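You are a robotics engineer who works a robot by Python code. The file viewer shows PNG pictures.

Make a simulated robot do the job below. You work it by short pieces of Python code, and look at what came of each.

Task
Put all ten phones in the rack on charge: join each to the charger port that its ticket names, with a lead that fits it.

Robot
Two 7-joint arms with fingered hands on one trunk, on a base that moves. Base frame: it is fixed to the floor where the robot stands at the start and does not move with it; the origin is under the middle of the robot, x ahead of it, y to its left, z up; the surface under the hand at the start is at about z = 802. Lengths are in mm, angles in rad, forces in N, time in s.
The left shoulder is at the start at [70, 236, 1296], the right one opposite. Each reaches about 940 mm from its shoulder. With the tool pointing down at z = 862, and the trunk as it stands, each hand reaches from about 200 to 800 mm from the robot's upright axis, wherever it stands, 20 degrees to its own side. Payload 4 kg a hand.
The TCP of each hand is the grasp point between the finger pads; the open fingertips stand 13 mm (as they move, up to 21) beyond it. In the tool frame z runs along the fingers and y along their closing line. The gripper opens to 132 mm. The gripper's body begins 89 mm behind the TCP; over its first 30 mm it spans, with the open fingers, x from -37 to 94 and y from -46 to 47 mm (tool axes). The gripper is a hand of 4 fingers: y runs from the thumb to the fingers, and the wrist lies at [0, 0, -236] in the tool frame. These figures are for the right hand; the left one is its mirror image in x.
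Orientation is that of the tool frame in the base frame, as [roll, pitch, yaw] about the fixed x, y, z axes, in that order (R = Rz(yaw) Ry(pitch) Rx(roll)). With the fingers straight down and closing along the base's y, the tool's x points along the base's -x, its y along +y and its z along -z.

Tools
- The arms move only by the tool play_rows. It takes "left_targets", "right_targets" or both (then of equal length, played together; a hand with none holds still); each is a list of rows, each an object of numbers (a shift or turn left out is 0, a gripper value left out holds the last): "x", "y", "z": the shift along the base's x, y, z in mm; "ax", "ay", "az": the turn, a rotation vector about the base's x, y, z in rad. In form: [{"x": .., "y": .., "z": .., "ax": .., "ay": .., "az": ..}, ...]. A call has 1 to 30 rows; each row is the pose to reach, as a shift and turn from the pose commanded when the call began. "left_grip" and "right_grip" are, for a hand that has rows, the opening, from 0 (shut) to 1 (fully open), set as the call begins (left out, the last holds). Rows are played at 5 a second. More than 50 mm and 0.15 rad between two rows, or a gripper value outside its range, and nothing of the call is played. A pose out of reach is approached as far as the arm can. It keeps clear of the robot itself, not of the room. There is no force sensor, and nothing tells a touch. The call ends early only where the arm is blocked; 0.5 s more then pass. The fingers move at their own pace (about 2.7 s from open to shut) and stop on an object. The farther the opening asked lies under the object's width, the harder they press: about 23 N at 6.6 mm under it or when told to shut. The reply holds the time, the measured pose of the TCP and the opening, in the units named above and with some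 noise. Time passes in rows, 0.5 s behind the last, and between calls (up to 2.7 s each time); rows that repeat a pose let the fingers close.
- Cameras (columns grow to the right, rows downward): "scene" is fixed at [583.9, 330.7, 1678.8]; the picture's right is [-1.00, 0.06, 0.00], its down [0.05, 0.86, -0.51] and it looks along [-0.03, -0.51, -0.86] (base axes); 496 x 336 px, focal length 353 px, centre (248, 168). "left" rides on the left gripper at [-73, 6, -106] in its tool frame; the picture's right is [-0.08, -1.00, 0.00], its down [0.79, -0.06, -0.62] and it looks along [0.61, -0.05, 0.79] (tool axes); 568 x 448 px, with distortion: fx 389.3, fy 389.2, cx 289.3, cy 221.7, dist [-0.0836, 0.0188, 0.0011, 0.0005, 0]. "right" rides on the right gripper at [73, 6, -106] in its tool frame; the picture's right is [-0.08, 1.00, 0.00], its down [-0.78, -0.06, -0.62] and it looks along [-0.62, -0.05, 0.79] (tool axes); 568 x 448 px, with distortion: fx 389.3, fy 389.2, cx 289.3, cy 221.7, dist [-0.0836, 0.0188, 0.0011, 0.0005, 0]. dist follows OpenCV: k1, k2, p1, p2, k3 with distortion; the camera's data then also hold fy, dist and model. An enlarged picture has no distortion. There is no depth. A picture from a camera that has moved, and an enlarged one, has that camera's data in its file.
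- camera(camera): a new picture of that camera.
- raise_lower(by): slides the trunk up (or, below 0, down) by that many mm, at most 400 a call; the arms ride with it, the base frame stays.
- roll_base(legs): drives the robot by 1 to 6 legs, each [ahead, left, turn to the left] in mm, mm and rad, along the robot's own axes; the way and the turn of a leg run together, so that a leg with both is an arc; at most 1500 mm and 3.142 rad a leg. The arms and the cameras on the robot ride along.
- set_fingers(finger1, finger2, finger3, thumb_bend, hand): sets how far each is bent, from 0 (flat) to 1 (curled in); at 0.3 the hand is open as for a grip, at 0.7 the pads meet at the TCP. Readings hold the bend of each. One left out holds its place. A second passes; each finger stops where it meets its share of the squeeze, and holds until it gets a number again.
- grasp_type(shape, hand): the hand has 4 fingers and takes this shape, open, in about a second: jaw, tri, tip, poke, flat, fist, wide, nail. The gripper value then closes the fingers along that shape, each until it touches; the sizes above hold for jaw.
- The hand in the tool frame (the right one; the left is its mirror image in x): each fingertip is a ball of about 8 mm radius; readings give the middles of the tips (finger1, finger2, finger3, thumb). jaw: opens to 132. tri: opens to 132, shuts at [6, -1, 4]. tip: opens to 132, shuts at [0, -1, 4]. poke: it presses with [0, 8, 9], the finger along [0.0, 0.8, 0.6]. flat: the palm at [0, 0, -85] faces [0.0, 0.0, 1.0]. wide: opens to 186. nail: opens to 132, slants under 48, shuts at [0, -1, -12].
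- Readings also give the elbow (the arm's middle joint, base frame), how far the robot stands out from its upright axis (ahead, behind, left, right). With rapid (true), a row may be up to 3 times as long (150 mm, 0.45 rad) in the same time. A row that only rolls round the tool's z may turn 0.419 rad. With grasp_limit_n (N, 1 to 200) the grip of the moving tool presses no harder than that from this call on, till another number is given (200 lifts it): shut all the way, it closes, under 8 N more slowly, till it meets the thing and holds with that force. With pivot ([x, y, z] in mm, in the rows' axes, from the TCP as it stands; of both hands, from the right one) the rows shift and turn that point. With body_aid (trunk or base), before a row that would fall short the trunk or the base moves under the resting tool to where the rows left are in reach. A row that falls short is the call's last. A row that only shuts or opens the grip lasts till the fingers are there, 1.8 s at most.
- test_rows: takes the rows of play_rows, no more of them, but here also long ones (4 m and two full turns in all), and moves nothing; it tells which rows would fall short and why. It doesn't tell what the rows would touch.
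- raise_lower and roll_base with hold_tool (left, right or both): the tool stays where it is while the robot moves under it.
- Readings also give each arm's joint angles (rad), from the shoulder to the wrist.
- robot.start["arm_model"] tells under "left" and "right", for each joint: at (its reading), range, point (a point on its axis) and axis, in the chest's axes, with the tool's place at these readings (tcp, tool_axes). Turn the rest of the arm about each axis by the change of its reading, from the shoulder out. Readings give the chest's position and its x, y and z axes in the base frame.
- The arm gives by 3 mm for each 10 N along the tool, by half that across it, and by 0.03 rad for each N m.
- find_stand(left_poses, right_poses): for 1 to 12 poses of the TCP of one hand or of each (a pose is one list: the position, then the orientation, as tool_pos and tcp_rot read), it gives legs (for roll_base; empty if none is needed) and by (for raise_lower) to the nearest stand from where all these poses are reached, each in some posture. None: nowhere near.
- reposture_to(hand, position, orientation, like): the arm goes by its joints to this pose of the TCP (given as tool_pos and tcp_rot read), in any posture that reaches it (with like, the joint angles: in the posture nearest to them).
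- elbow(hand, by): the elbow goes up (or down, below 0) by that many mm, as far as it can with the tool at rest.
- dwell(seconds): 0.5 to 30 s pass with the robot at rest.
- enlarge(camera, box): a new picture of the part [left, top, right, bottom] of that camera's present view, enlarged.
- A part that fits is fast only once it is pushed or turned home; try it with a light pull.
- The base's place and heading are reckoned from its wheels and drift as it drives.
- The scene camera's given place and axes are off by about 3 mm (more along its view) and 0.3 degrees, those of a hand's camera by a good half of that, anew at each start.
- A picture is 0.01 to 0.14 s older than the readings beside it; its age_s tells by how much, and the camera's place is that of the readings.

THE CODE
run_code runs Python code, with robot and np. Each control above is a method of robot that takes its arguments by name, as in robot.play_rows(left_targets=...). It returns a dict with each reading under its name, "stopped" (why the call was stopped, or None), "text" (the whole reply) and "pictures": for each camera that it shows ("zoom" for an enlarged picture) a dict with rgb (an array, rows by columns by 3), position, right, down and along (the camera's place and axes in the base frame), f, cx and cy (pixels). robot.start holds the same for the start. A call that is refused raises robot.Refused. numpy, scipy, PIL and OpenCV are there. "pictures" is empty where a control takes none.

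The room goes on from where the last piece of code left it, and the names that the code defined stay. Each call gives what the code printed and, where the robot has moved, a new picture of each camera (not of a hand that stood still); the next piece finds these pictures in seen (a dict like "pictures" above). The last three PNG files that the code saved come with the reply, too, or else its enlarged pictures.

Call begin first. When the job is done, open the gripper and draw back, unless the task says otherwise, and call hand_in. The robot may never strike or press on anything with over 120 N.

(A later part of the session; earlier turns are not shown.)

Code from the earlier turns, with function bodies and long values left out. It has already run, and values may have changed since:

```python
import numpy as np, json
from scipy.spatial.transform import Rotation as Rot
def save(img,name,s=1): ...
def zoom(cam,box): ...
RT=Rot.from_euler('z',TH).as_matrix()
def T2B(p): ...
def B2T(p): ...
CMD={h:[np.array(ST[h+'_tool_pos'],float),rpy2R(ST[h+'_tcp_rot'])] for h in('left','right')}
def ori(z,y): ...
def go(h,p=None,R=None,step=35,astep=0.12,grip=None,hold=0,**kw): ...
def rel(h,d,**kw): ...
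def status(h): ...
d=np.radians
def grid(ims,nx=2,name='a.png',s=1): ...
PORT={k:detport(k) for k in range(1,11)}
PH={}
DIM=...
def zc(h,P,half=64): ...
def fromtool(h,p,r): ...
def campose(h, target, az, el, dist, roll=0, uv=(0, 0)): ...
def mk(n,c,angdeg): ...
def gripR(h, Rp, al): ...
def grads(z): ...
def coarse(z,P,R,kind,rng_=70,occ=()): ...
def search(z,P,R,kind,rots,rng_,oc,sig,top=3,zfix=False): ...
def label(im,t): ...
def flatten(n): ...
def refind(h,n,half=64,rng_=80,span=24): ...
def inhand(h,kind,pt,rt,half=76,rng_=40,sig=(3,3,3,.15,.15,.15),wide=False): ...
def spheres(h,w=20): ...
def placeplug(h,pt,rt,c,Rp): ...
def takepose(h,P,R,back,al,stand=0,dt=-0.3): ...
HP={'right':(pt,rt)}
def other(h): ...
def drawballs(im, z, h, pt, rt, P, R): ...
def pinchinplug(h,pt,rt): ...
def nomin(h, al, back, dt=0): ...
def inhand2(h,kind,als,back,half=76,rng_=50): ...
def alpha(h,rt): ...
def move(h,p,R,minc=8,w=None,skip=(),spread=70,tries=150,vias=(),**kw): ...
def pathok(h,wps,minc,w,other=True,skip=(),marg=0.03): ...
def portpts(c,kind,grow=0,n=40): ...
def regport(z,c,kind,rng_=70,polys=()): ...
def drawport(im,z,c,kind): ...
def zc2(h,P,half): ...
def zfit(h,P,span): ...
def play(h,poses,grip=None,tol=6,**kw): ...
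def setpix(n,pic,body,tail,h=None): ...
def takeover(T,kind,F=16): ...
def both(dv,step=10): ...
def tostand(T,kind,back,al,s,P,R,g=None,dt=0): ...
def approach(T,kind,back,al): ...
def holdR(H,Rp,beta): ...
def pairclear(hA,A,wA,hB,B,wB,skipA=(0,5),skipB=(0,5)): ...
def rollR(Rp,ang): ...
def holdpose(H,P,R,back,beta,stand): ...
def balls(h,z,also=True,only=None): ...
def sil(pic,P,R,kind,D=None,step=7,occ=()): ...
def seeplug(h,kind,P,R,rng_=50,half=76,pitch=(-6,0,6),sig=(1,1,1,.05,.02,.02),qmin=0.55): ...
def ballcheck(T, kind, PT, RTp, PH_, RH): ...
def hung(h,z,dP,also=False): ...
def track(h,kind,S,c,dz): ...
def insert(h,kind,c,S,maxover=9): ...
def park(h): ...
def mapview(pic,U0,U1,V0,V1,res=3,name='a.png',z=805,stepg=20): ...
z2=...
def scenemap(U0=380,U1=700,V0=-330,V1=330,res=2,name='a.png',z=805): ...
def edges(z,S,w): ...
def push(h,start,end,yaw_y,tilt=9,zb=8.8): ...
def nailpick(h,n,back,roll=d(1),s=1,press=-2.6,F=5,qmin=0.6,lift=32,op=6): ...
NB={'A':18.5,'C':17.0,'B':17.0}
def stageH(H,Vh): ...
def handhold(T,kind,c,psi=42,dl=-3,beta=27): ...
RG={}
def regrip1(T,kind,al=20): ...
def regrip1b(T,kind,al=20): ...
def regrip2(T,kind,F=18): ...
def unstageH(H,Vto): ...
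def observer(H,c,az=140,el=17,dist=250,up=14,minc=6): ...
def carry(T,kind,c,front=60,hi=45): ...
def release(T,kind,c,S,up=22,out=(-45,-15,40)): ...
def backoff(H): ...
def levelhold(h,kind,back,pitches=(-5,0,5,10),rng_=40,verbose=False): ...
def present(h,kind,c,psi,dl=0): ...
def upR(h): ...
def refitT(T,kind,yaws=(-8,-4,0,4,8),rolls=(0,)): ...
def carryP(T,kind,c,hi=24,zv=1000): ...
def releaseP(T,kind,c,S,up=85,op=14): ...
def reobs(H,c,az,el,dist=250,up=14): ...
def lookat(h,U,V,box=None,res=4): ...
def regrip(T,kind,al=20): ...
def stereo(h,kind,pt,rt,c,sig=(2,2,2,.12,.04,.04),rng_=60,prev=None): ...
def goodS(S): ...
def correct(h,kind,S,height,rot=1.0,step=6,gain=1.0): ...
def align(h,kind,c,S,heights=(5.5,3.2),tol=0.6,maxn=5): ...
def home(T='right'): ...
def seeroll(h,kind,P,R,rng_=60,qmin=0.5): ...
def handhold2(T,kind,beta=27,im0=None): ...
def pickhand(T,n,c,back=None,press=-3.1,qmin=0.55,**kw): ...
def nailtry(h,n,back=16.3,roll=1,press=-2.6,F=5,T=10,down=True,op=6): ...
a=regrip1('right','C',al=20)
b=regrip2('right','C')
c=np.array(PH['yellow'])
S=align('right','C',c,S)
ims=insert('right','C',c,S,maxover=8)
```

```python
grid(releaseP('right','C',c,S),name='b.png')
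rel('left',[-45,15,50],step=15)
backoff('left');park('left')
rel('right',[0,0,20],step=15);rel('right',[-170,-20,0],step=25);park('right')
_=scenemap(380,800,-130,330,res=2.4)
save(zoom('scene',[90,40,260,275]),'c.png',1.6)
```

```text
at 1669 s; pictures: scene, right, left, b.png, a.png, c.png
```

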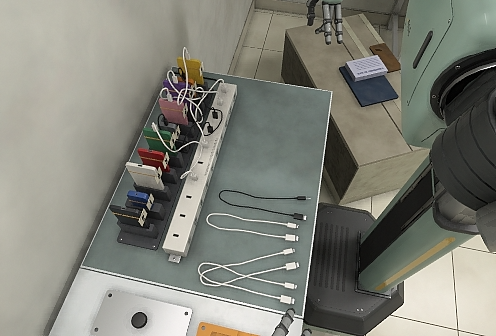

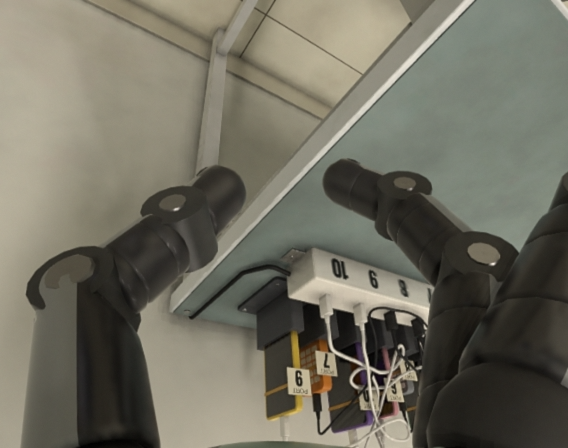

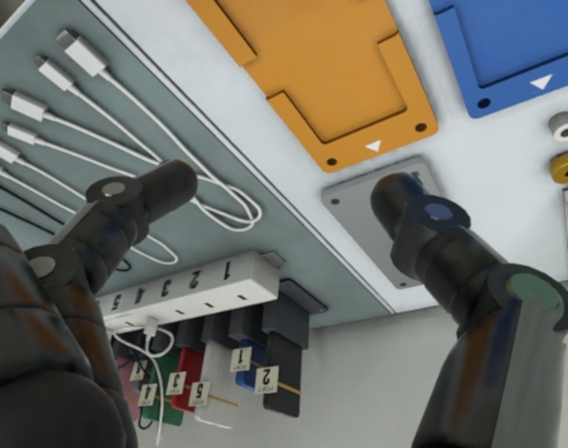

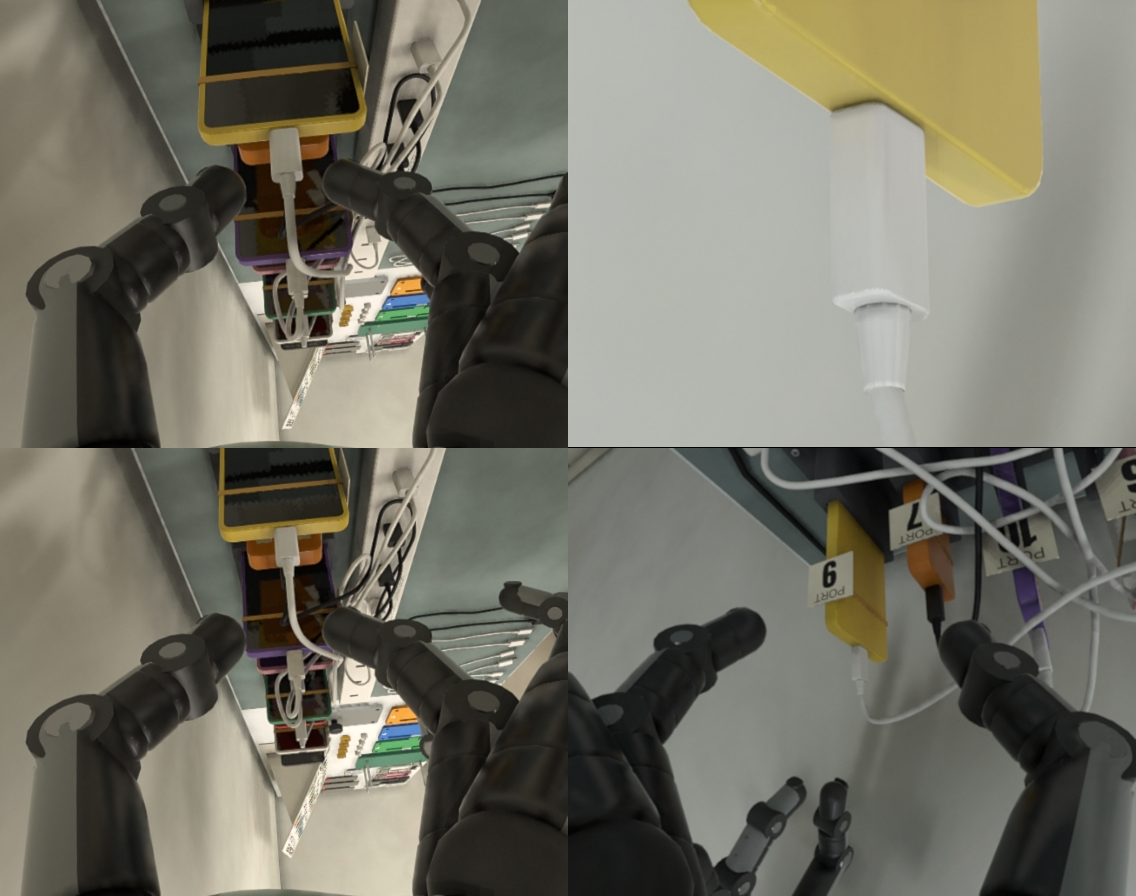

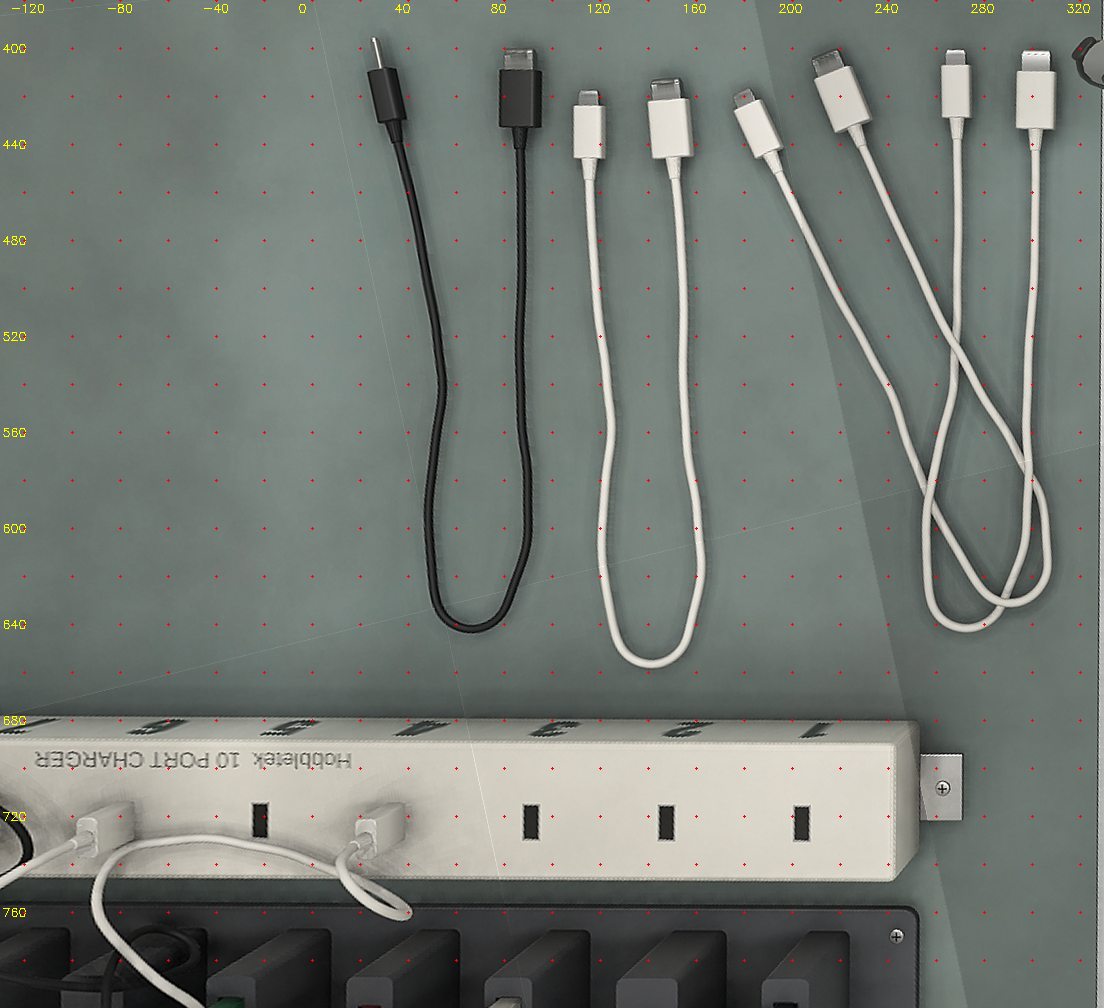

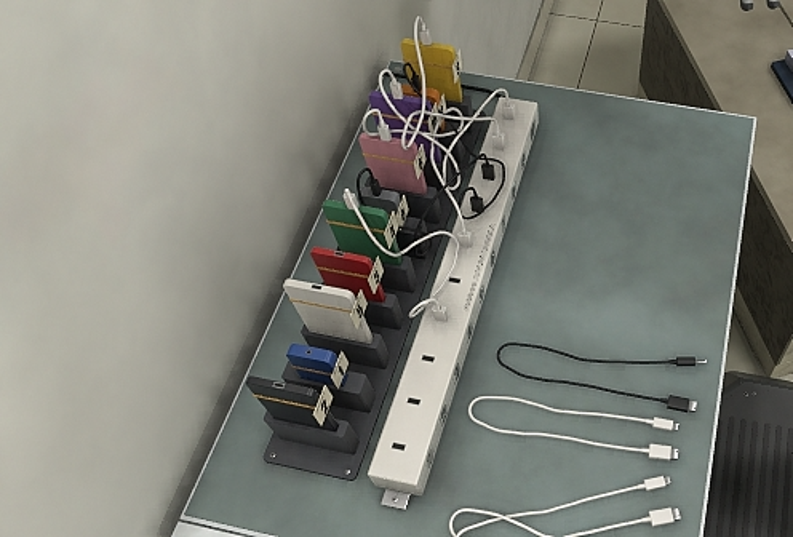

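```python
move('left',[560,282,1010],ori([0,-0.3,-1],[-1,-0.4,0]),grip=1,w=132)
move('left',[560,275,880],ori([0,0,-1],[0,-1,0]),hold=2,w=132)
z1=zc('left',T2B([585,280,805]),150)
z=zc('left',T2B([620,280,805]),80)
P_,R_=campose('left',np.array(PORT[5])+[0,0,25],d(150),d(20),260,0)
move('left',[540,200,980],R_,grip=0.8,w=132);move('left',B2T(P_),R_,hold=2,w=110)
z2=zc('left',T2B(np.array(PORT[5])+[0,0,30]),130)
grid([z1,z,z2,zoom('scene',[170,130,230,190])])
```

```text
Traceback (most recent call last):
  File "code190", line 6, in <module>
    move('left',[540,200,980],R_,grip=0.8,w=132);move('left',B2T(P_),R_,hold=2,w=110)
    ~~~~^^^^^^^^^^^^^^^^^^^^^^^^^^^^^^^^^^^^^^^^
  File "code51", line 30, in move
    raise RuntimeError(f'no path {why}')
RuntimeError: no path ('ik', 6, array([ 0.721,  1.358, -1.291,  2.483, -0.795, -0.717,  0.195]))
at 1676 s; pictures: scene, left, 2208_zoom.png, 2209_zoom.png
```

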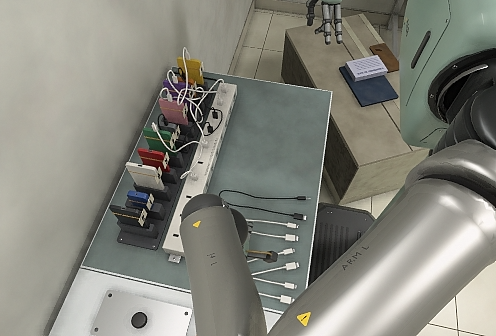

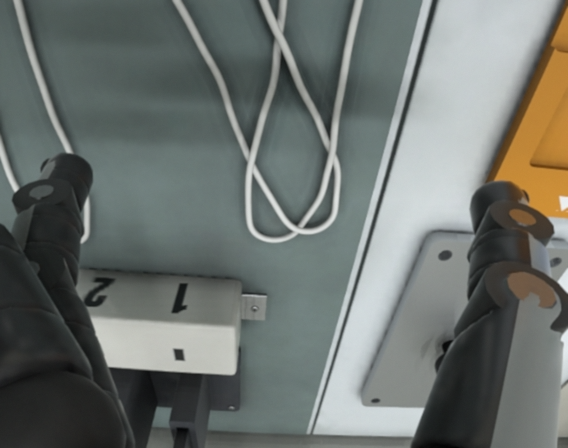

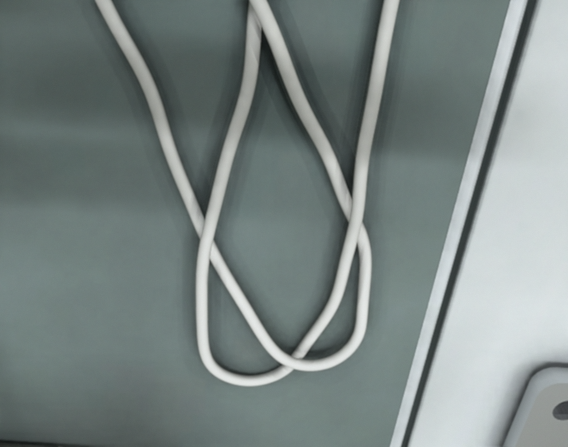

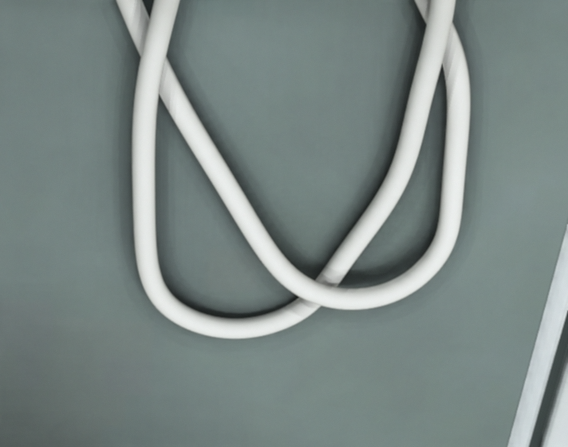

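```python
rel('left',[0,-60,30],step=25)
push('left',[426,56],[[426,30],[426,0]],[0,-1])
push('left',[441,102],[[434,96],[429,86],[428,68]],[0,-1])
pic=lookat('left',445,70)
```

```text
push err [-3.728 -1.182  0.207] [-2.613 -1.197  1.707]
push err [-0.92  -0.372  0.807] [-2.782 -2.413  0.107]
at 1692 s; pictures: scene, left, a.png
```

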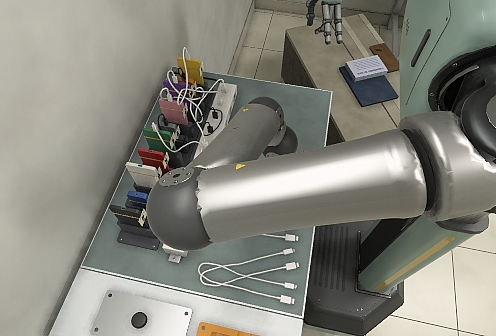

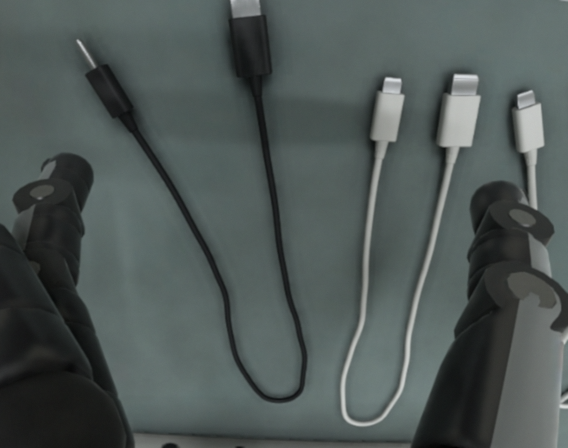

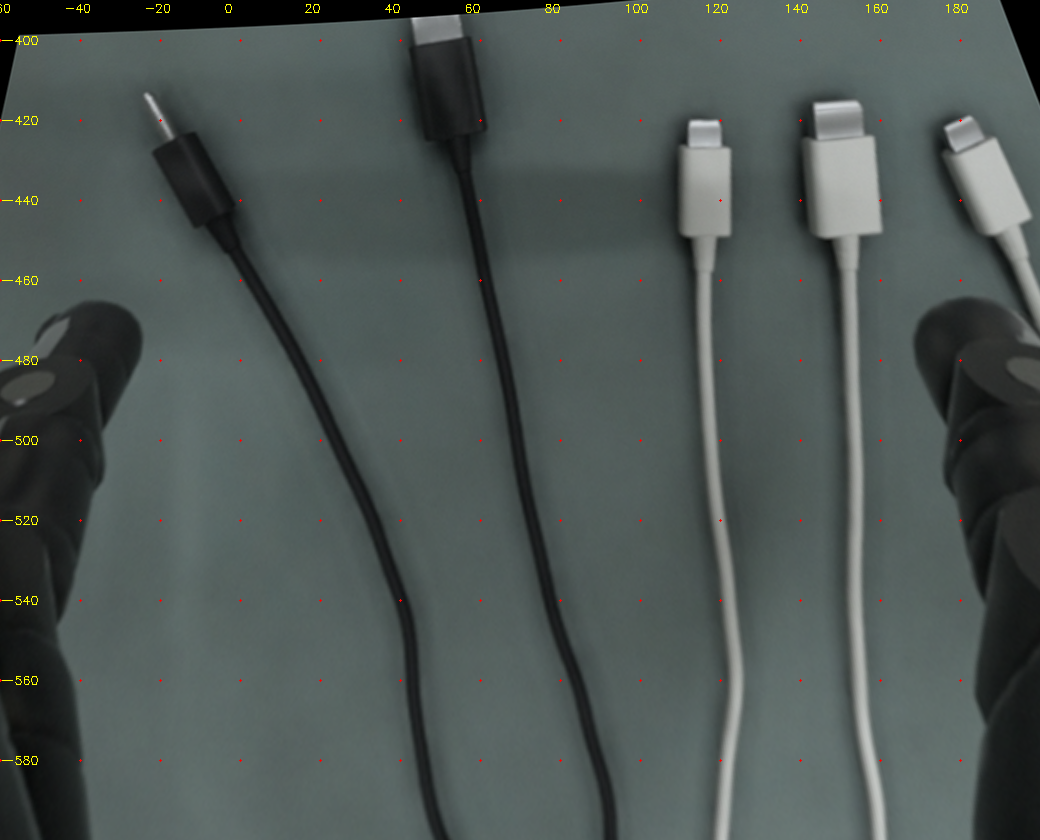

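```python
status('left')
move('right',[560,-330,990],ori([0,0.3,-1],[-1,0.4,0]))
stageH('right',35);status('right')
mk('7A',(412,52),190)
grid(nailpick('left','7A',NB['A']));status('left')
```

```text
left T [452.555  69.266 868.5  ] cmd [455.  70. 868.] z [-0.194  0.001 -0.981] y [-0.003 -1.    -0.001] w 131.8 q [1.368, 0.368, -2.08, 2.087, -1.121, -0.251, 1.66] elb [ 577.701  319.483 1290.7  ]
right T [ 520.482 -235.332  985.   ] cmd [ 520. -235.  985.] z [-0.005  0.86  -0.511] y [-0.84  -0.281 -0.464] w 30.6 q [1.536, 1.478, -2.262, 2.059, -0.417, 0.602, -1.599] elb [ 308.188 -595.438 1348.   ]
7A c=[412.719  51.986 805.208] ang=190.0 q 0.85
7A c=[412.357  52.371 804.895] ang=189.9 q 0.74
press [-3.193 -1.435  1.088]
f[0.0, 13.2, -11.2] t[0.0, -16.4, -13.1] s[23.1, 96.7, -6.0] w12.4 b[0.07, 0.72, 0.08, 0.55]
f[0.0, 13.2, -11.2] t[0.0, -16.4, -13.1] s[23.2, 88.7, -0.7] w12.4 b[0.13, 0.72, 0.15, 0.55]
level [-17.448  -0.731  -6.209] a [-1.     0.012 -0.025] w [ 0.013  0.999 -0.043] q [0.69 0.71 0.66]
[array([ 14.351,   4.808, -17.157]), array([-15.139,   7.976, -17.453])]
left T [417.622  51.864 831.5  ] cmd [418.983  52.794 829.612] z [ 0.008 -0.013 -1.   ] y [ 0.172 -0.985  0.015] w 12.4 q [1.237, 0.239, -2.166, 2.143, -1.14, -0.642, 2.033] elb [ 571.519  277.535 1241.3  ]
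at 1707 s; pictures: scene, right, left, a.png
```

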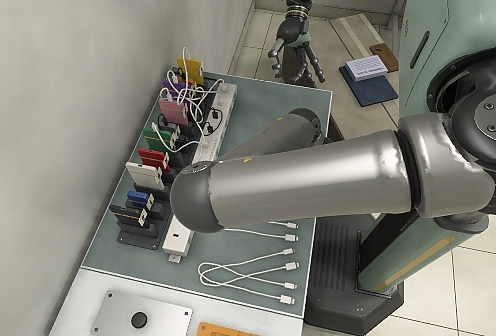

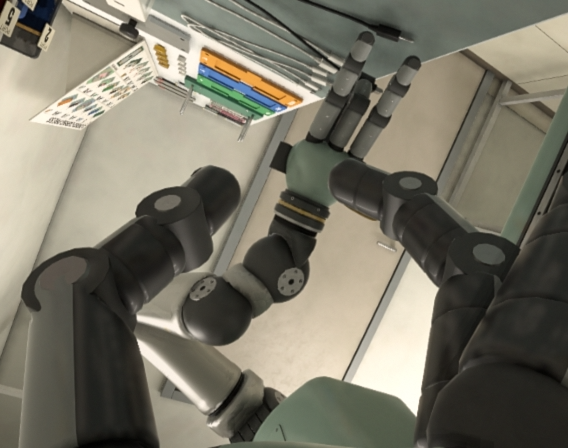

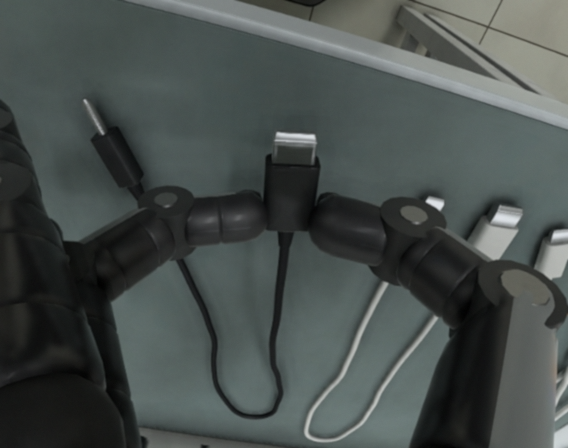

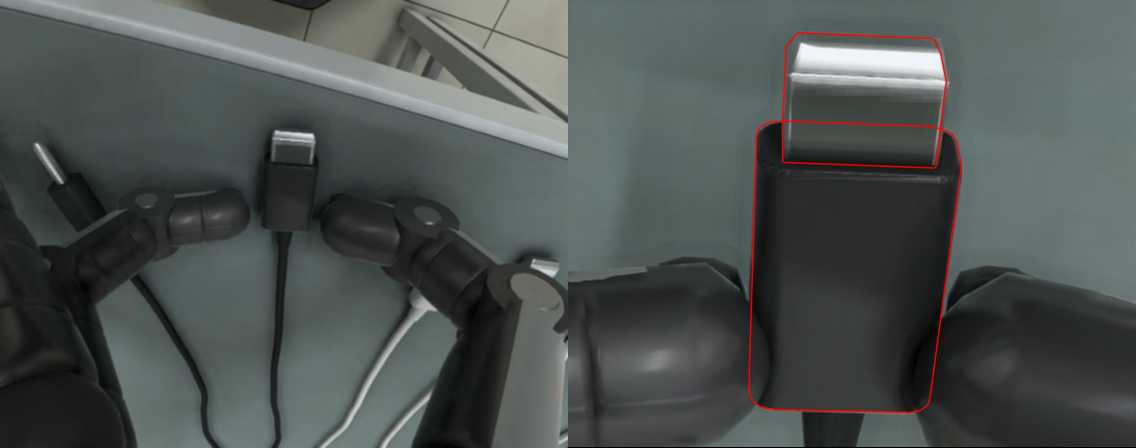

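```python
grid(handhold('left','A',[520,75,945]))
```

```text
level [-17.388  -0.171  -5.797] a [-0.999  0.017 -0.028] w [0.016 1.    0.018] q [0.78 0.74 0.63]
seeroll right shift [-1.211  1.798  2.432] turn [0.3 0.1 1.6] q [0.71 0.56 0.47 0.45 0.44]
see right shift(w,t,a) [-0.139  0.032  0.032] turn [ 0.1 -0.1 -0.2] depth 0.1 q 0.82 pinch [-0.225  0.106 -4.739]
f[-0.3, 12.9, -10.2] t[-0.4, -15.8, -13.1] s[22.8, 83.6, 0.8] w11.3 b[0.13, 0.72, 0.22, 0.55]
at 1718 s; pictures: scene, right, left, a.png
```

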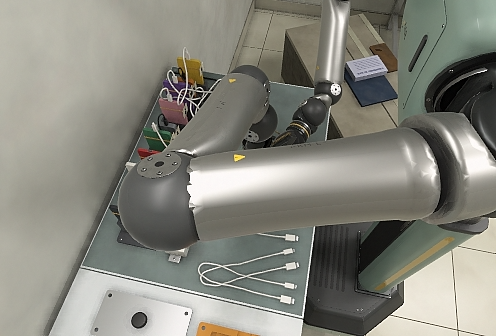

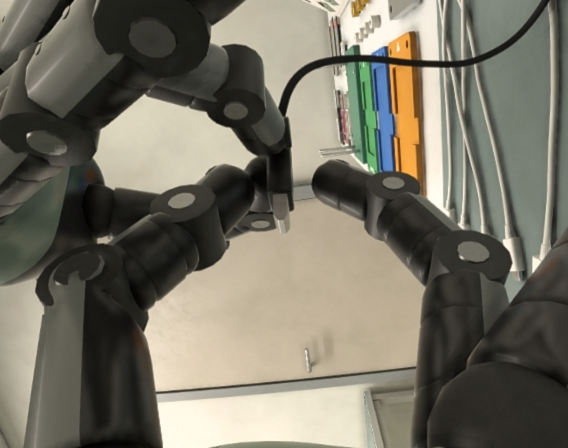

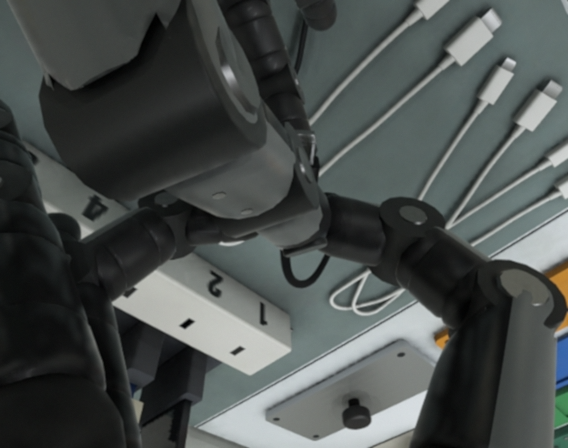

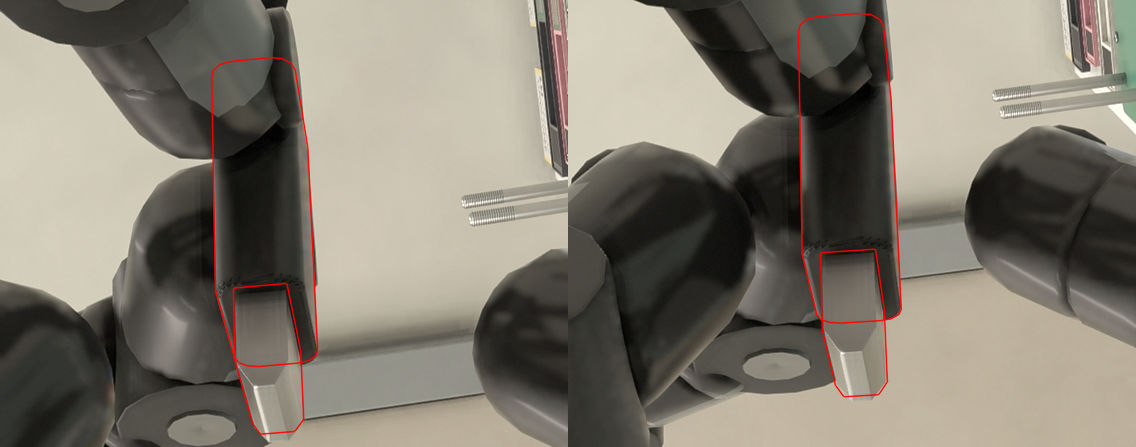

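```python
a=regrip1('left','A',al=20);grid(a+[RG['im']])
```

```text
H f[-0.2, 8.2, 4.9] t[0.8, -11.3, 2.6] s[-23.5, 80.5, 2.5] w4.2 b[0.25, 0.7, 0.23, 0.68]
H sees 0.73 [-0.595 -0.808  0.139] [ 3.5  0.3 -0.3]
T sees 0.7 [ 1.729 -1.224 -0.714] [-0.2 -0.2 -0.1]
see left shift(w,t,a) [ 0.085 -0.959  0.001] turn [-0.2  0.1 -0. ] depth 0.7 q 0.69 pinch [ -0.599   1.035 -16.388]
ballcheck (score,along ray,t) [[1.6, 1.2, -0.1], [0.62, -1.8, 2.68]]
  off [ 0.101 -0.062 -0.704]
at 1735 s; pictures: scene, right, left, a.png
```

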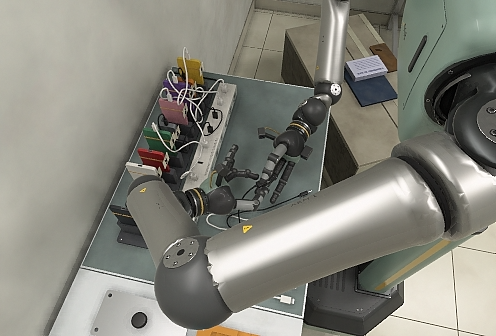

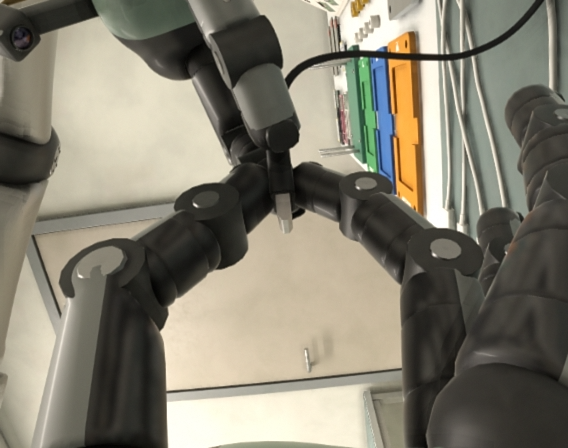

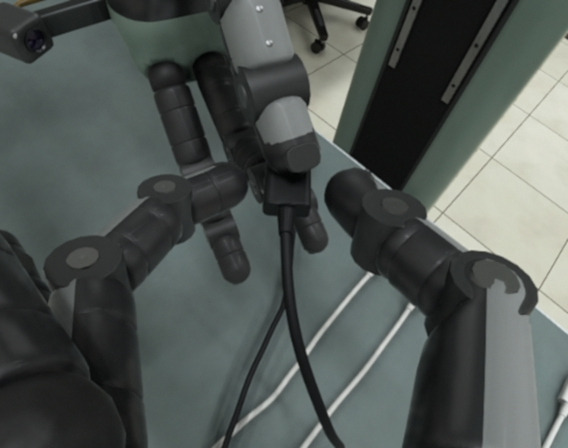

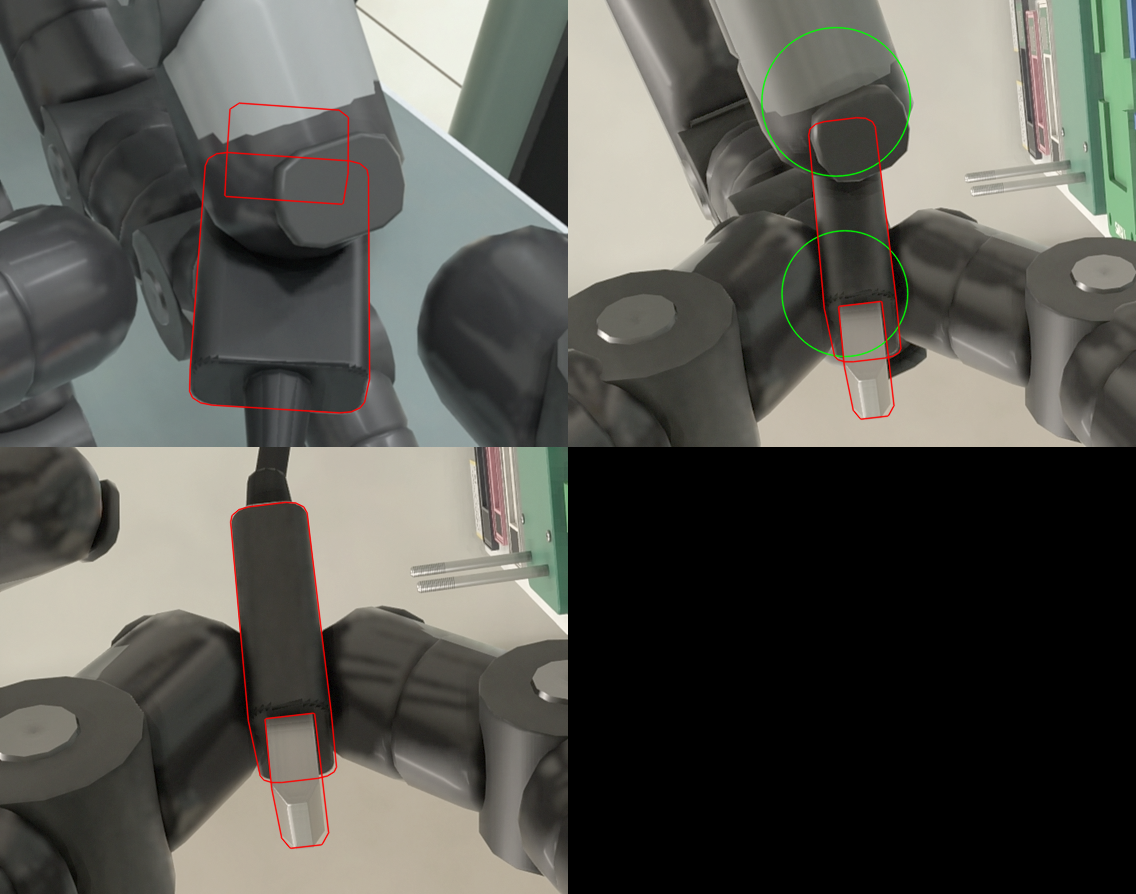

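```python
b=regrip2('left','A');grid(b+[refitT('left','A',yaws=(-4,0,4))],3,s=0.7,name='b.png')
c=np.array(PORT[1]);unstageH('right',c[1]);carry('left','A',c);observer('right',c,az=143)
S=stereo('left','A',*HP['left'],c);grid(S['ims'])
```

```text
T f[0.0, 12.7, 5.1] t[-0.1, -13.5, 3.1] s[23.5, 81.9, 1.8] w10.6 b[0.26, 0.67, 0.22, 0.67]
see right shift(w,t,a) [ 0.323 -0.898 -0.768] turn [-0.2 -0.1 -0. ] depth 0.2 q 0.78 pinch [14.076  2.798 22.801]
see left shift(w,t,a) [ 0.266 -1.143 -0.194] turn [ 1.1 -1.7 -0.6] depth 0.7 q 0.71 pinch [ -0.743   0.976 -15.69 ]
alpha 19.328458730076846
refit [0.71 0.75 0.76] [0.3 1.3 0.4] pinch [ -0.335   0.779 -15.504] alpha 19.0
clear (np.float64(2.3), 't_black', 7)
tip-port [-2.177  1.523 10.838] turn(U,V,Z) [-2.   1.9 -1. ] q 0.72 [0.75 0.95 0.72 1.  ] [0.16, 0.16]
at 1763 s; pictures: scene, right, left, b.png, a.png
```

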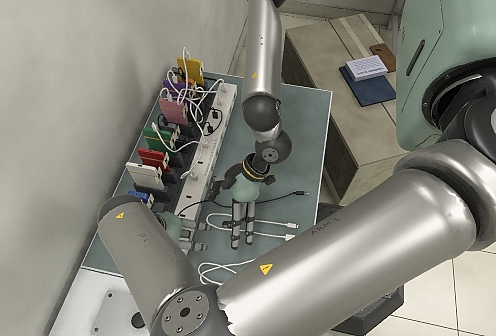

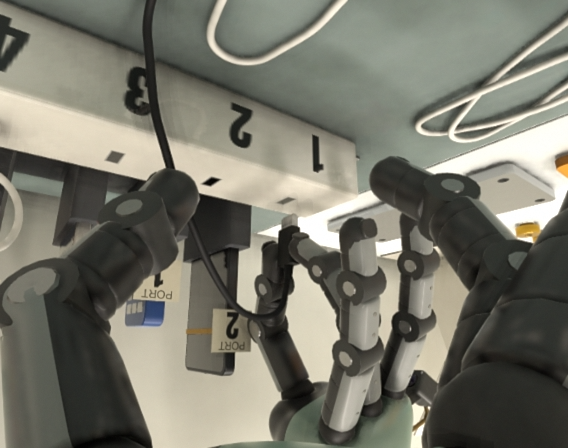

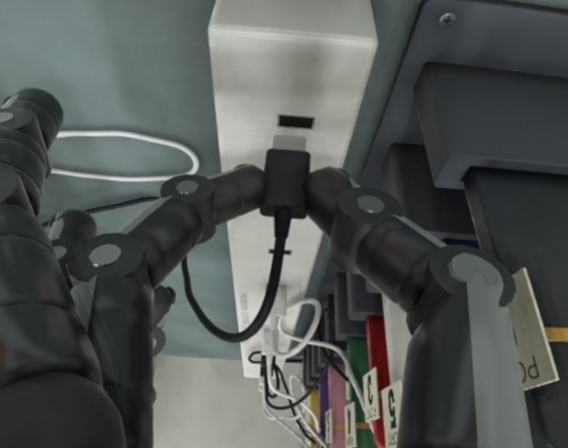

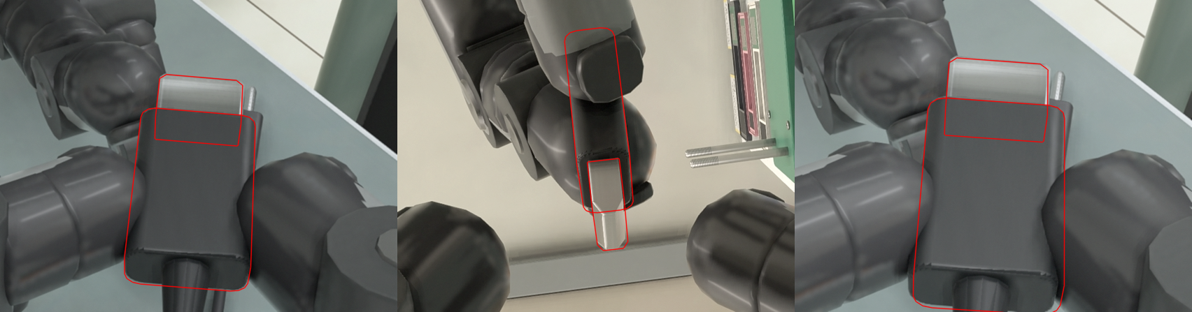

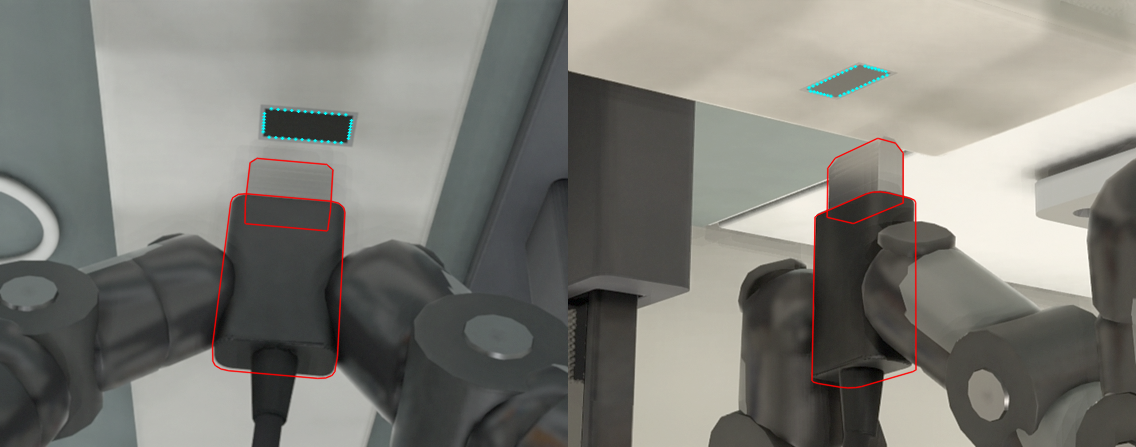

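```python
def correct(h,kind,S,height,rot=1.0,step=6,gain=1.0):
    P,R=fromtool(h,S['pt'],S['rt']);tip=P+R[:,2]*DIM[kind]['tl']
    rv=np.radians(S['rv'])*rot
    if kind=='B':rv[2]=0
    if kind=='A' and rv[1]>0:rv[1]*=0.3
    Q=Rot.from_rotvec(RT@rv).as_matrix();P0,R0=CMD[h]
    newP=tip+Q@(P0-tip)+T2B(np.array([0,0,height])-S['tip']*[gain,gain,1])
    go(h,B2T(newP),Q@R0,step=step,astep=0.04,hold=2)
S=align('left','A',c,S);ims=insert('left','A',c,S);grid(S['ims']+[ims[0],ims[-1]])
```

```text
tip-port [-0.141 -0.017  5.683] turn(U,V,Z) [ 0.3  1.3 -0. ] q 0.73 [0.75 0.95 0.81 1.  ] [0.09, 0.09]
tip-port [ 0.668 -0.22   3.618] turn(U,V,Z) [-0.4  1.3  0.1] q 0.71 [0.76 0.68 0.76 1.  ] [0.02, 0.02]
tip-port [-0.287  0.324  3.634] turn(U,V,Z) [-0.9  1.3 -0.1] q 0.75 [0.75 0.66 0.83 1.  ] [0.01, 0.01]
gap [ 0.043 -0.11   7.592] tilt [0.3 1.1] q 0.76 give [-2.616 -1.048  1.356] 10.6
gap [ 0.005 -0.005  6.695] tilt [ 0.4 -0.4] q 0.73 give [-1.934 -0.383  3.656] 10.6
gap [ 0.072 -0.151  5.406] tilt [0.5 0.8] q 0.75 give [-1.256 -1.337  4.056] 10.5
gap [ 0.085 -0.218  4.467] tilt [0.1 1.4] q 0.65 give [-1.066 -0.144  4.656] 11.0
gap [ 0.051 -0.138  1.295] tilt [0. 1.] q 0.68 give [-2.606 -2.014  4.856] 11.0
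gap [ 0.028 -0.087 -0.079] tilt [-0.  -0.9] q 0.61 give [-0.847 -0.722  3.856] 11.0
gap [ 0.057 -0.188 -0.132] tilt [0.  0.5] q 0.63 give [-0.907 -1.061  5.356] 11.1
cmd gap -6.699999999999999 lat [0.    0.587]
at 1772 s; pictures: scene, left, a.png
```

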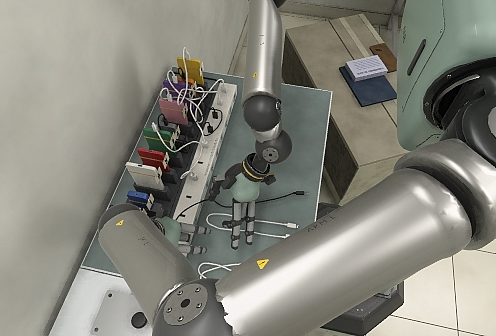

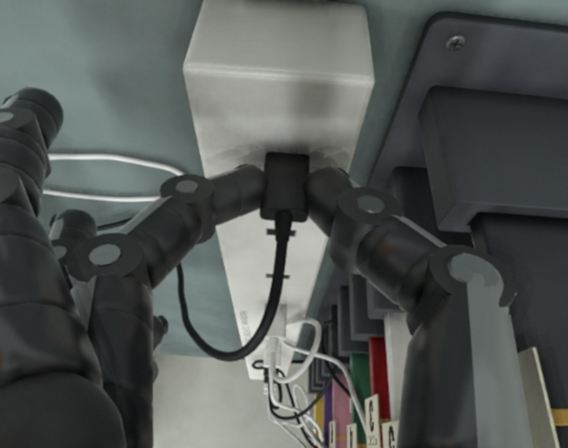

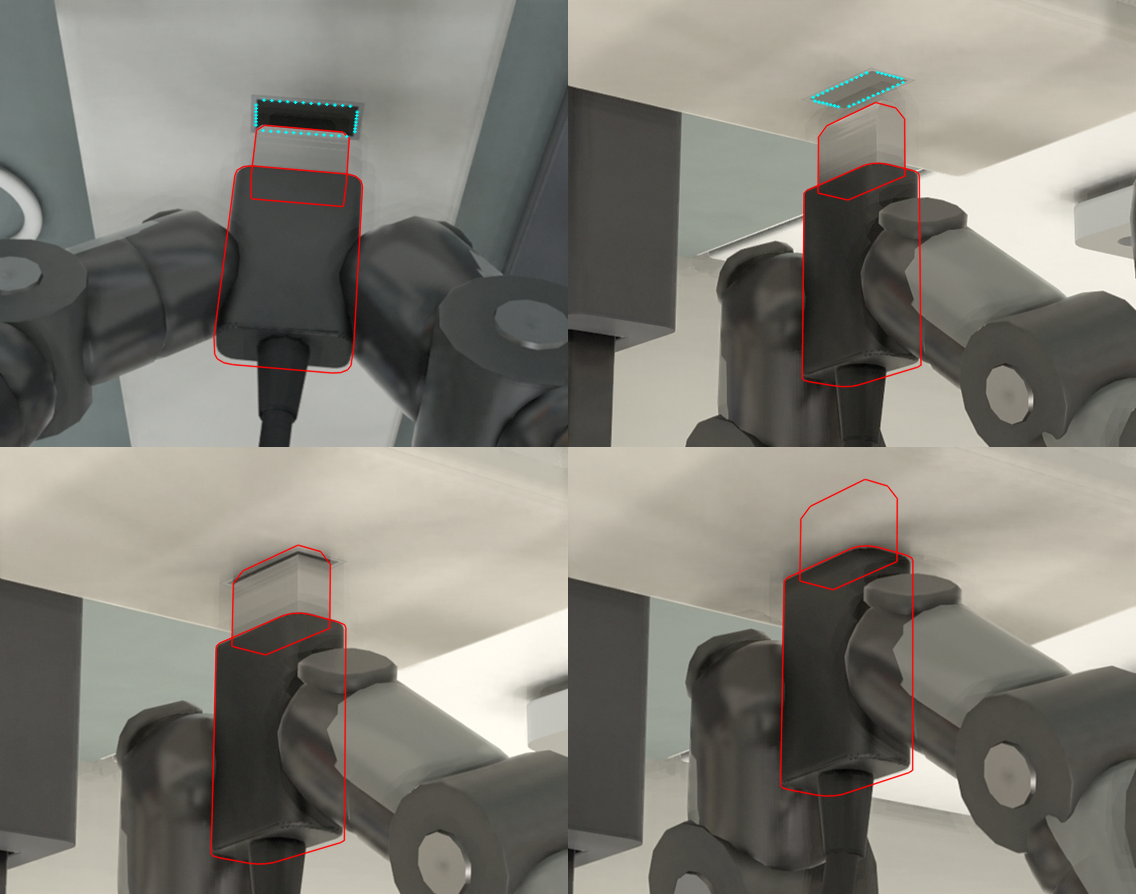

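```python
ims=release('left','A',c,S);backoff('right');grid(ims,name='b.png')
def restR():move('right',[560,-330,990],ori([0,0.3,-1],[-1,0.4,0]))
restR();park('left')
_=scenemap(380,800,-130,330,res=2.4)
```

```text
at 1787 s; pictures: scene, right, left, b.png, a.png
```

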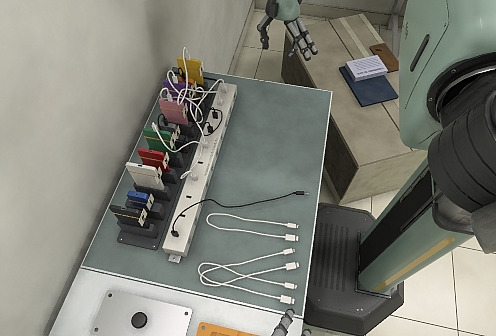

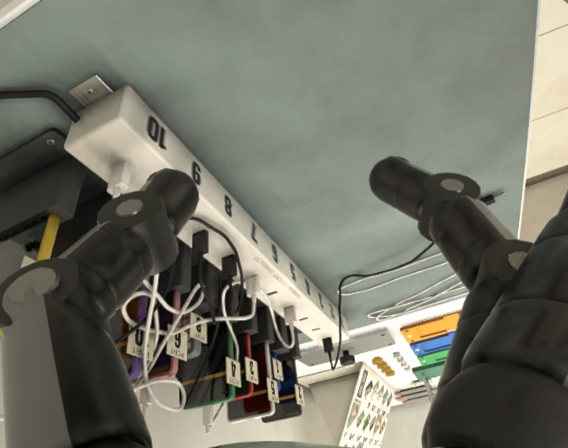

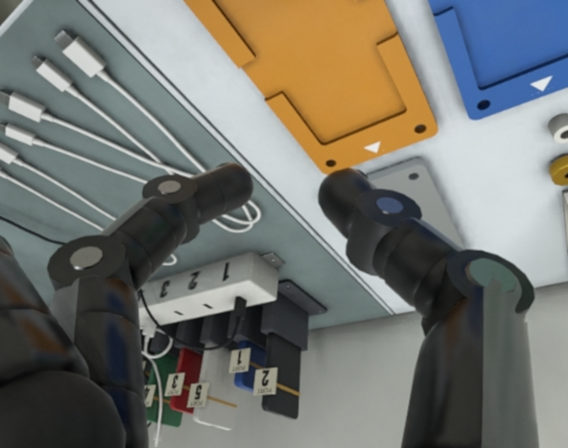

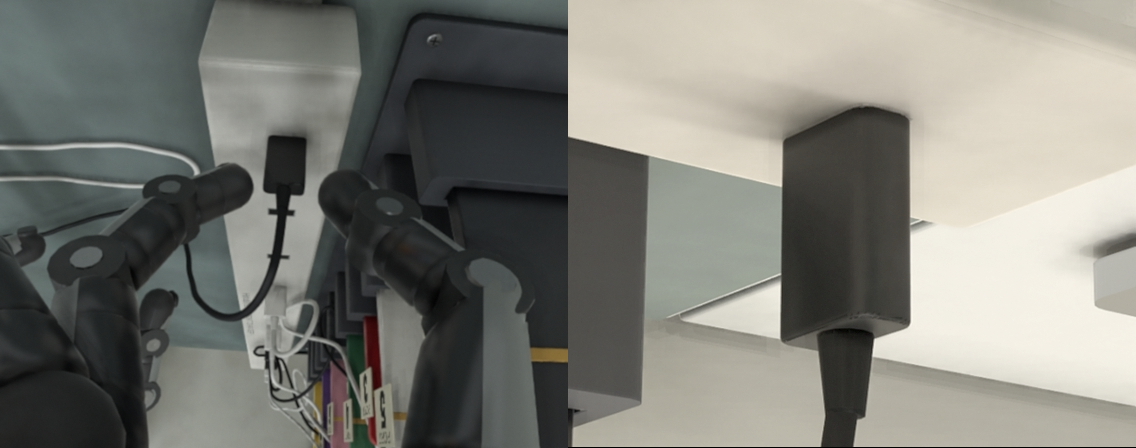

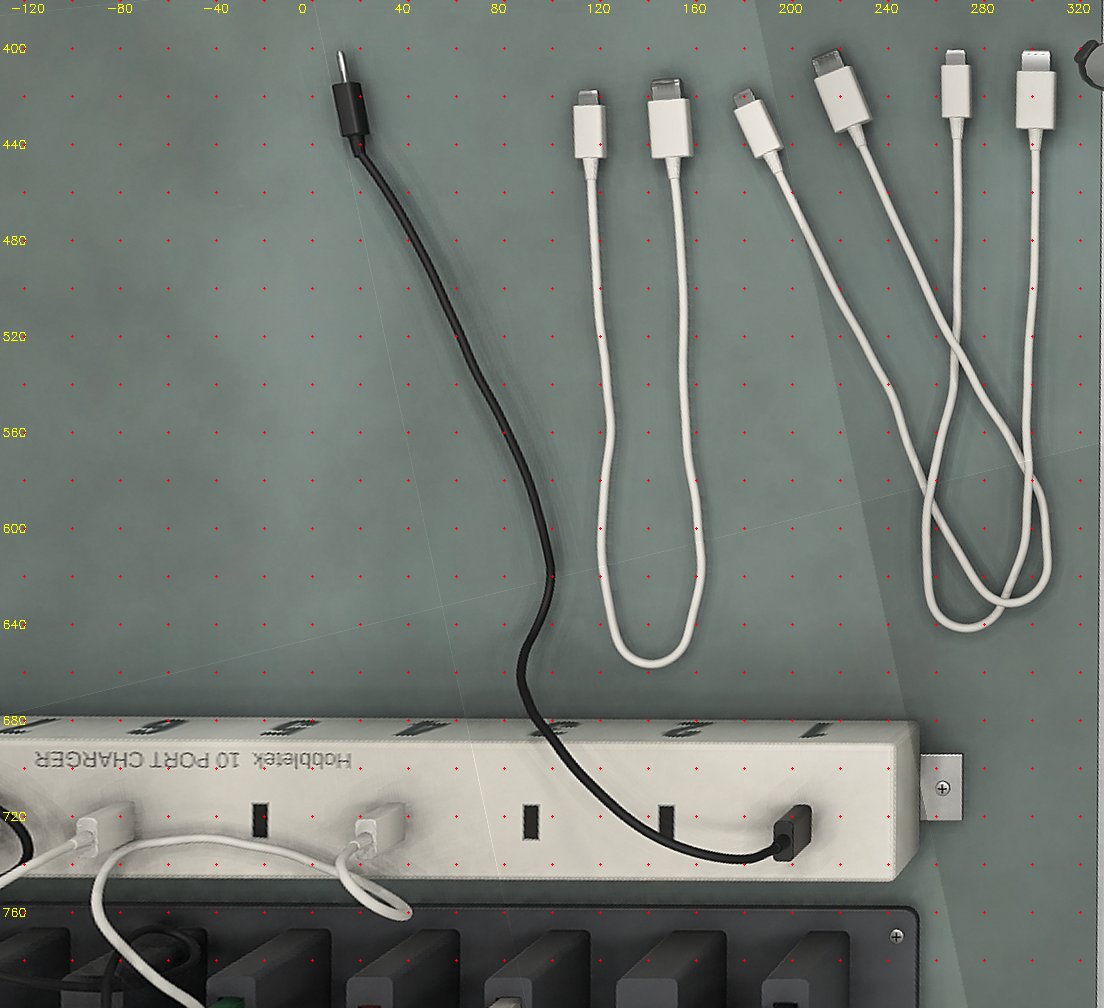

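```python
move('left',[560,282,1010],ori([0,-0.3,-1],[-1,-0.4,0]))
mk('7B',(425,16),191)
grid(pickhand('left','7B',[520,75,945],back=17.5,press=-2.6,qmin=0.5))
```

```text
7B c=[427.981  16.967 806.176] ang=190.1 q 0.87
7B c=[428.068  17.523 806.149] ang=190.0 q 0.70
press [-1.451 -0.586  0.288]
f[0.7, 9.7, -11.0] t[-0.1, -12.2, -12.8] s[23.5, 94.2, -5.0] w4.9 b[0.08, 0.74, 0.1, 0.89]
f[0.7, 9.7, -11.0] t[-0.1, -12.2, -12.8] s[23.2, 83.9, 1.0] w4.9 b[0.15, 0.74, 0.21, 0.89]
level [-16.028  -1.044  -6.353] a [-1.    -0.002  0.001] w [-0.002  0.999  0.039] q [0.78 0.8  0.81]
[array([ 10.52 ,   5.055, -16.752]), array([-11.432,   5.995, -15.909])]
level [-15.855  -1.159  -6.557] a [-1.    -0.009 -0.001] w [-0.009  0.999  0.043] q [0.79 0.77 0.77]
seeroll right shift [-0.944  2.751  2.591] turn [-1.  0.  2.] q [0.82]
see right shift(w,t,a) [-0.265 -0.152  0.671] turn [-0.4 -0.4  0.4] depth -0.1 q 0.77 pinch [ 0.45  -0.069 -5.235]
f[0.7, 9.7, -11.0] t[-0.1, -12.2, -12.8] s[23.2, 83.9, 1.0] w4.9 b[0.15, 0.74, 0.21, 0.89]
at 1813 s; pictures: scene, right, left, b.png, a.png
```

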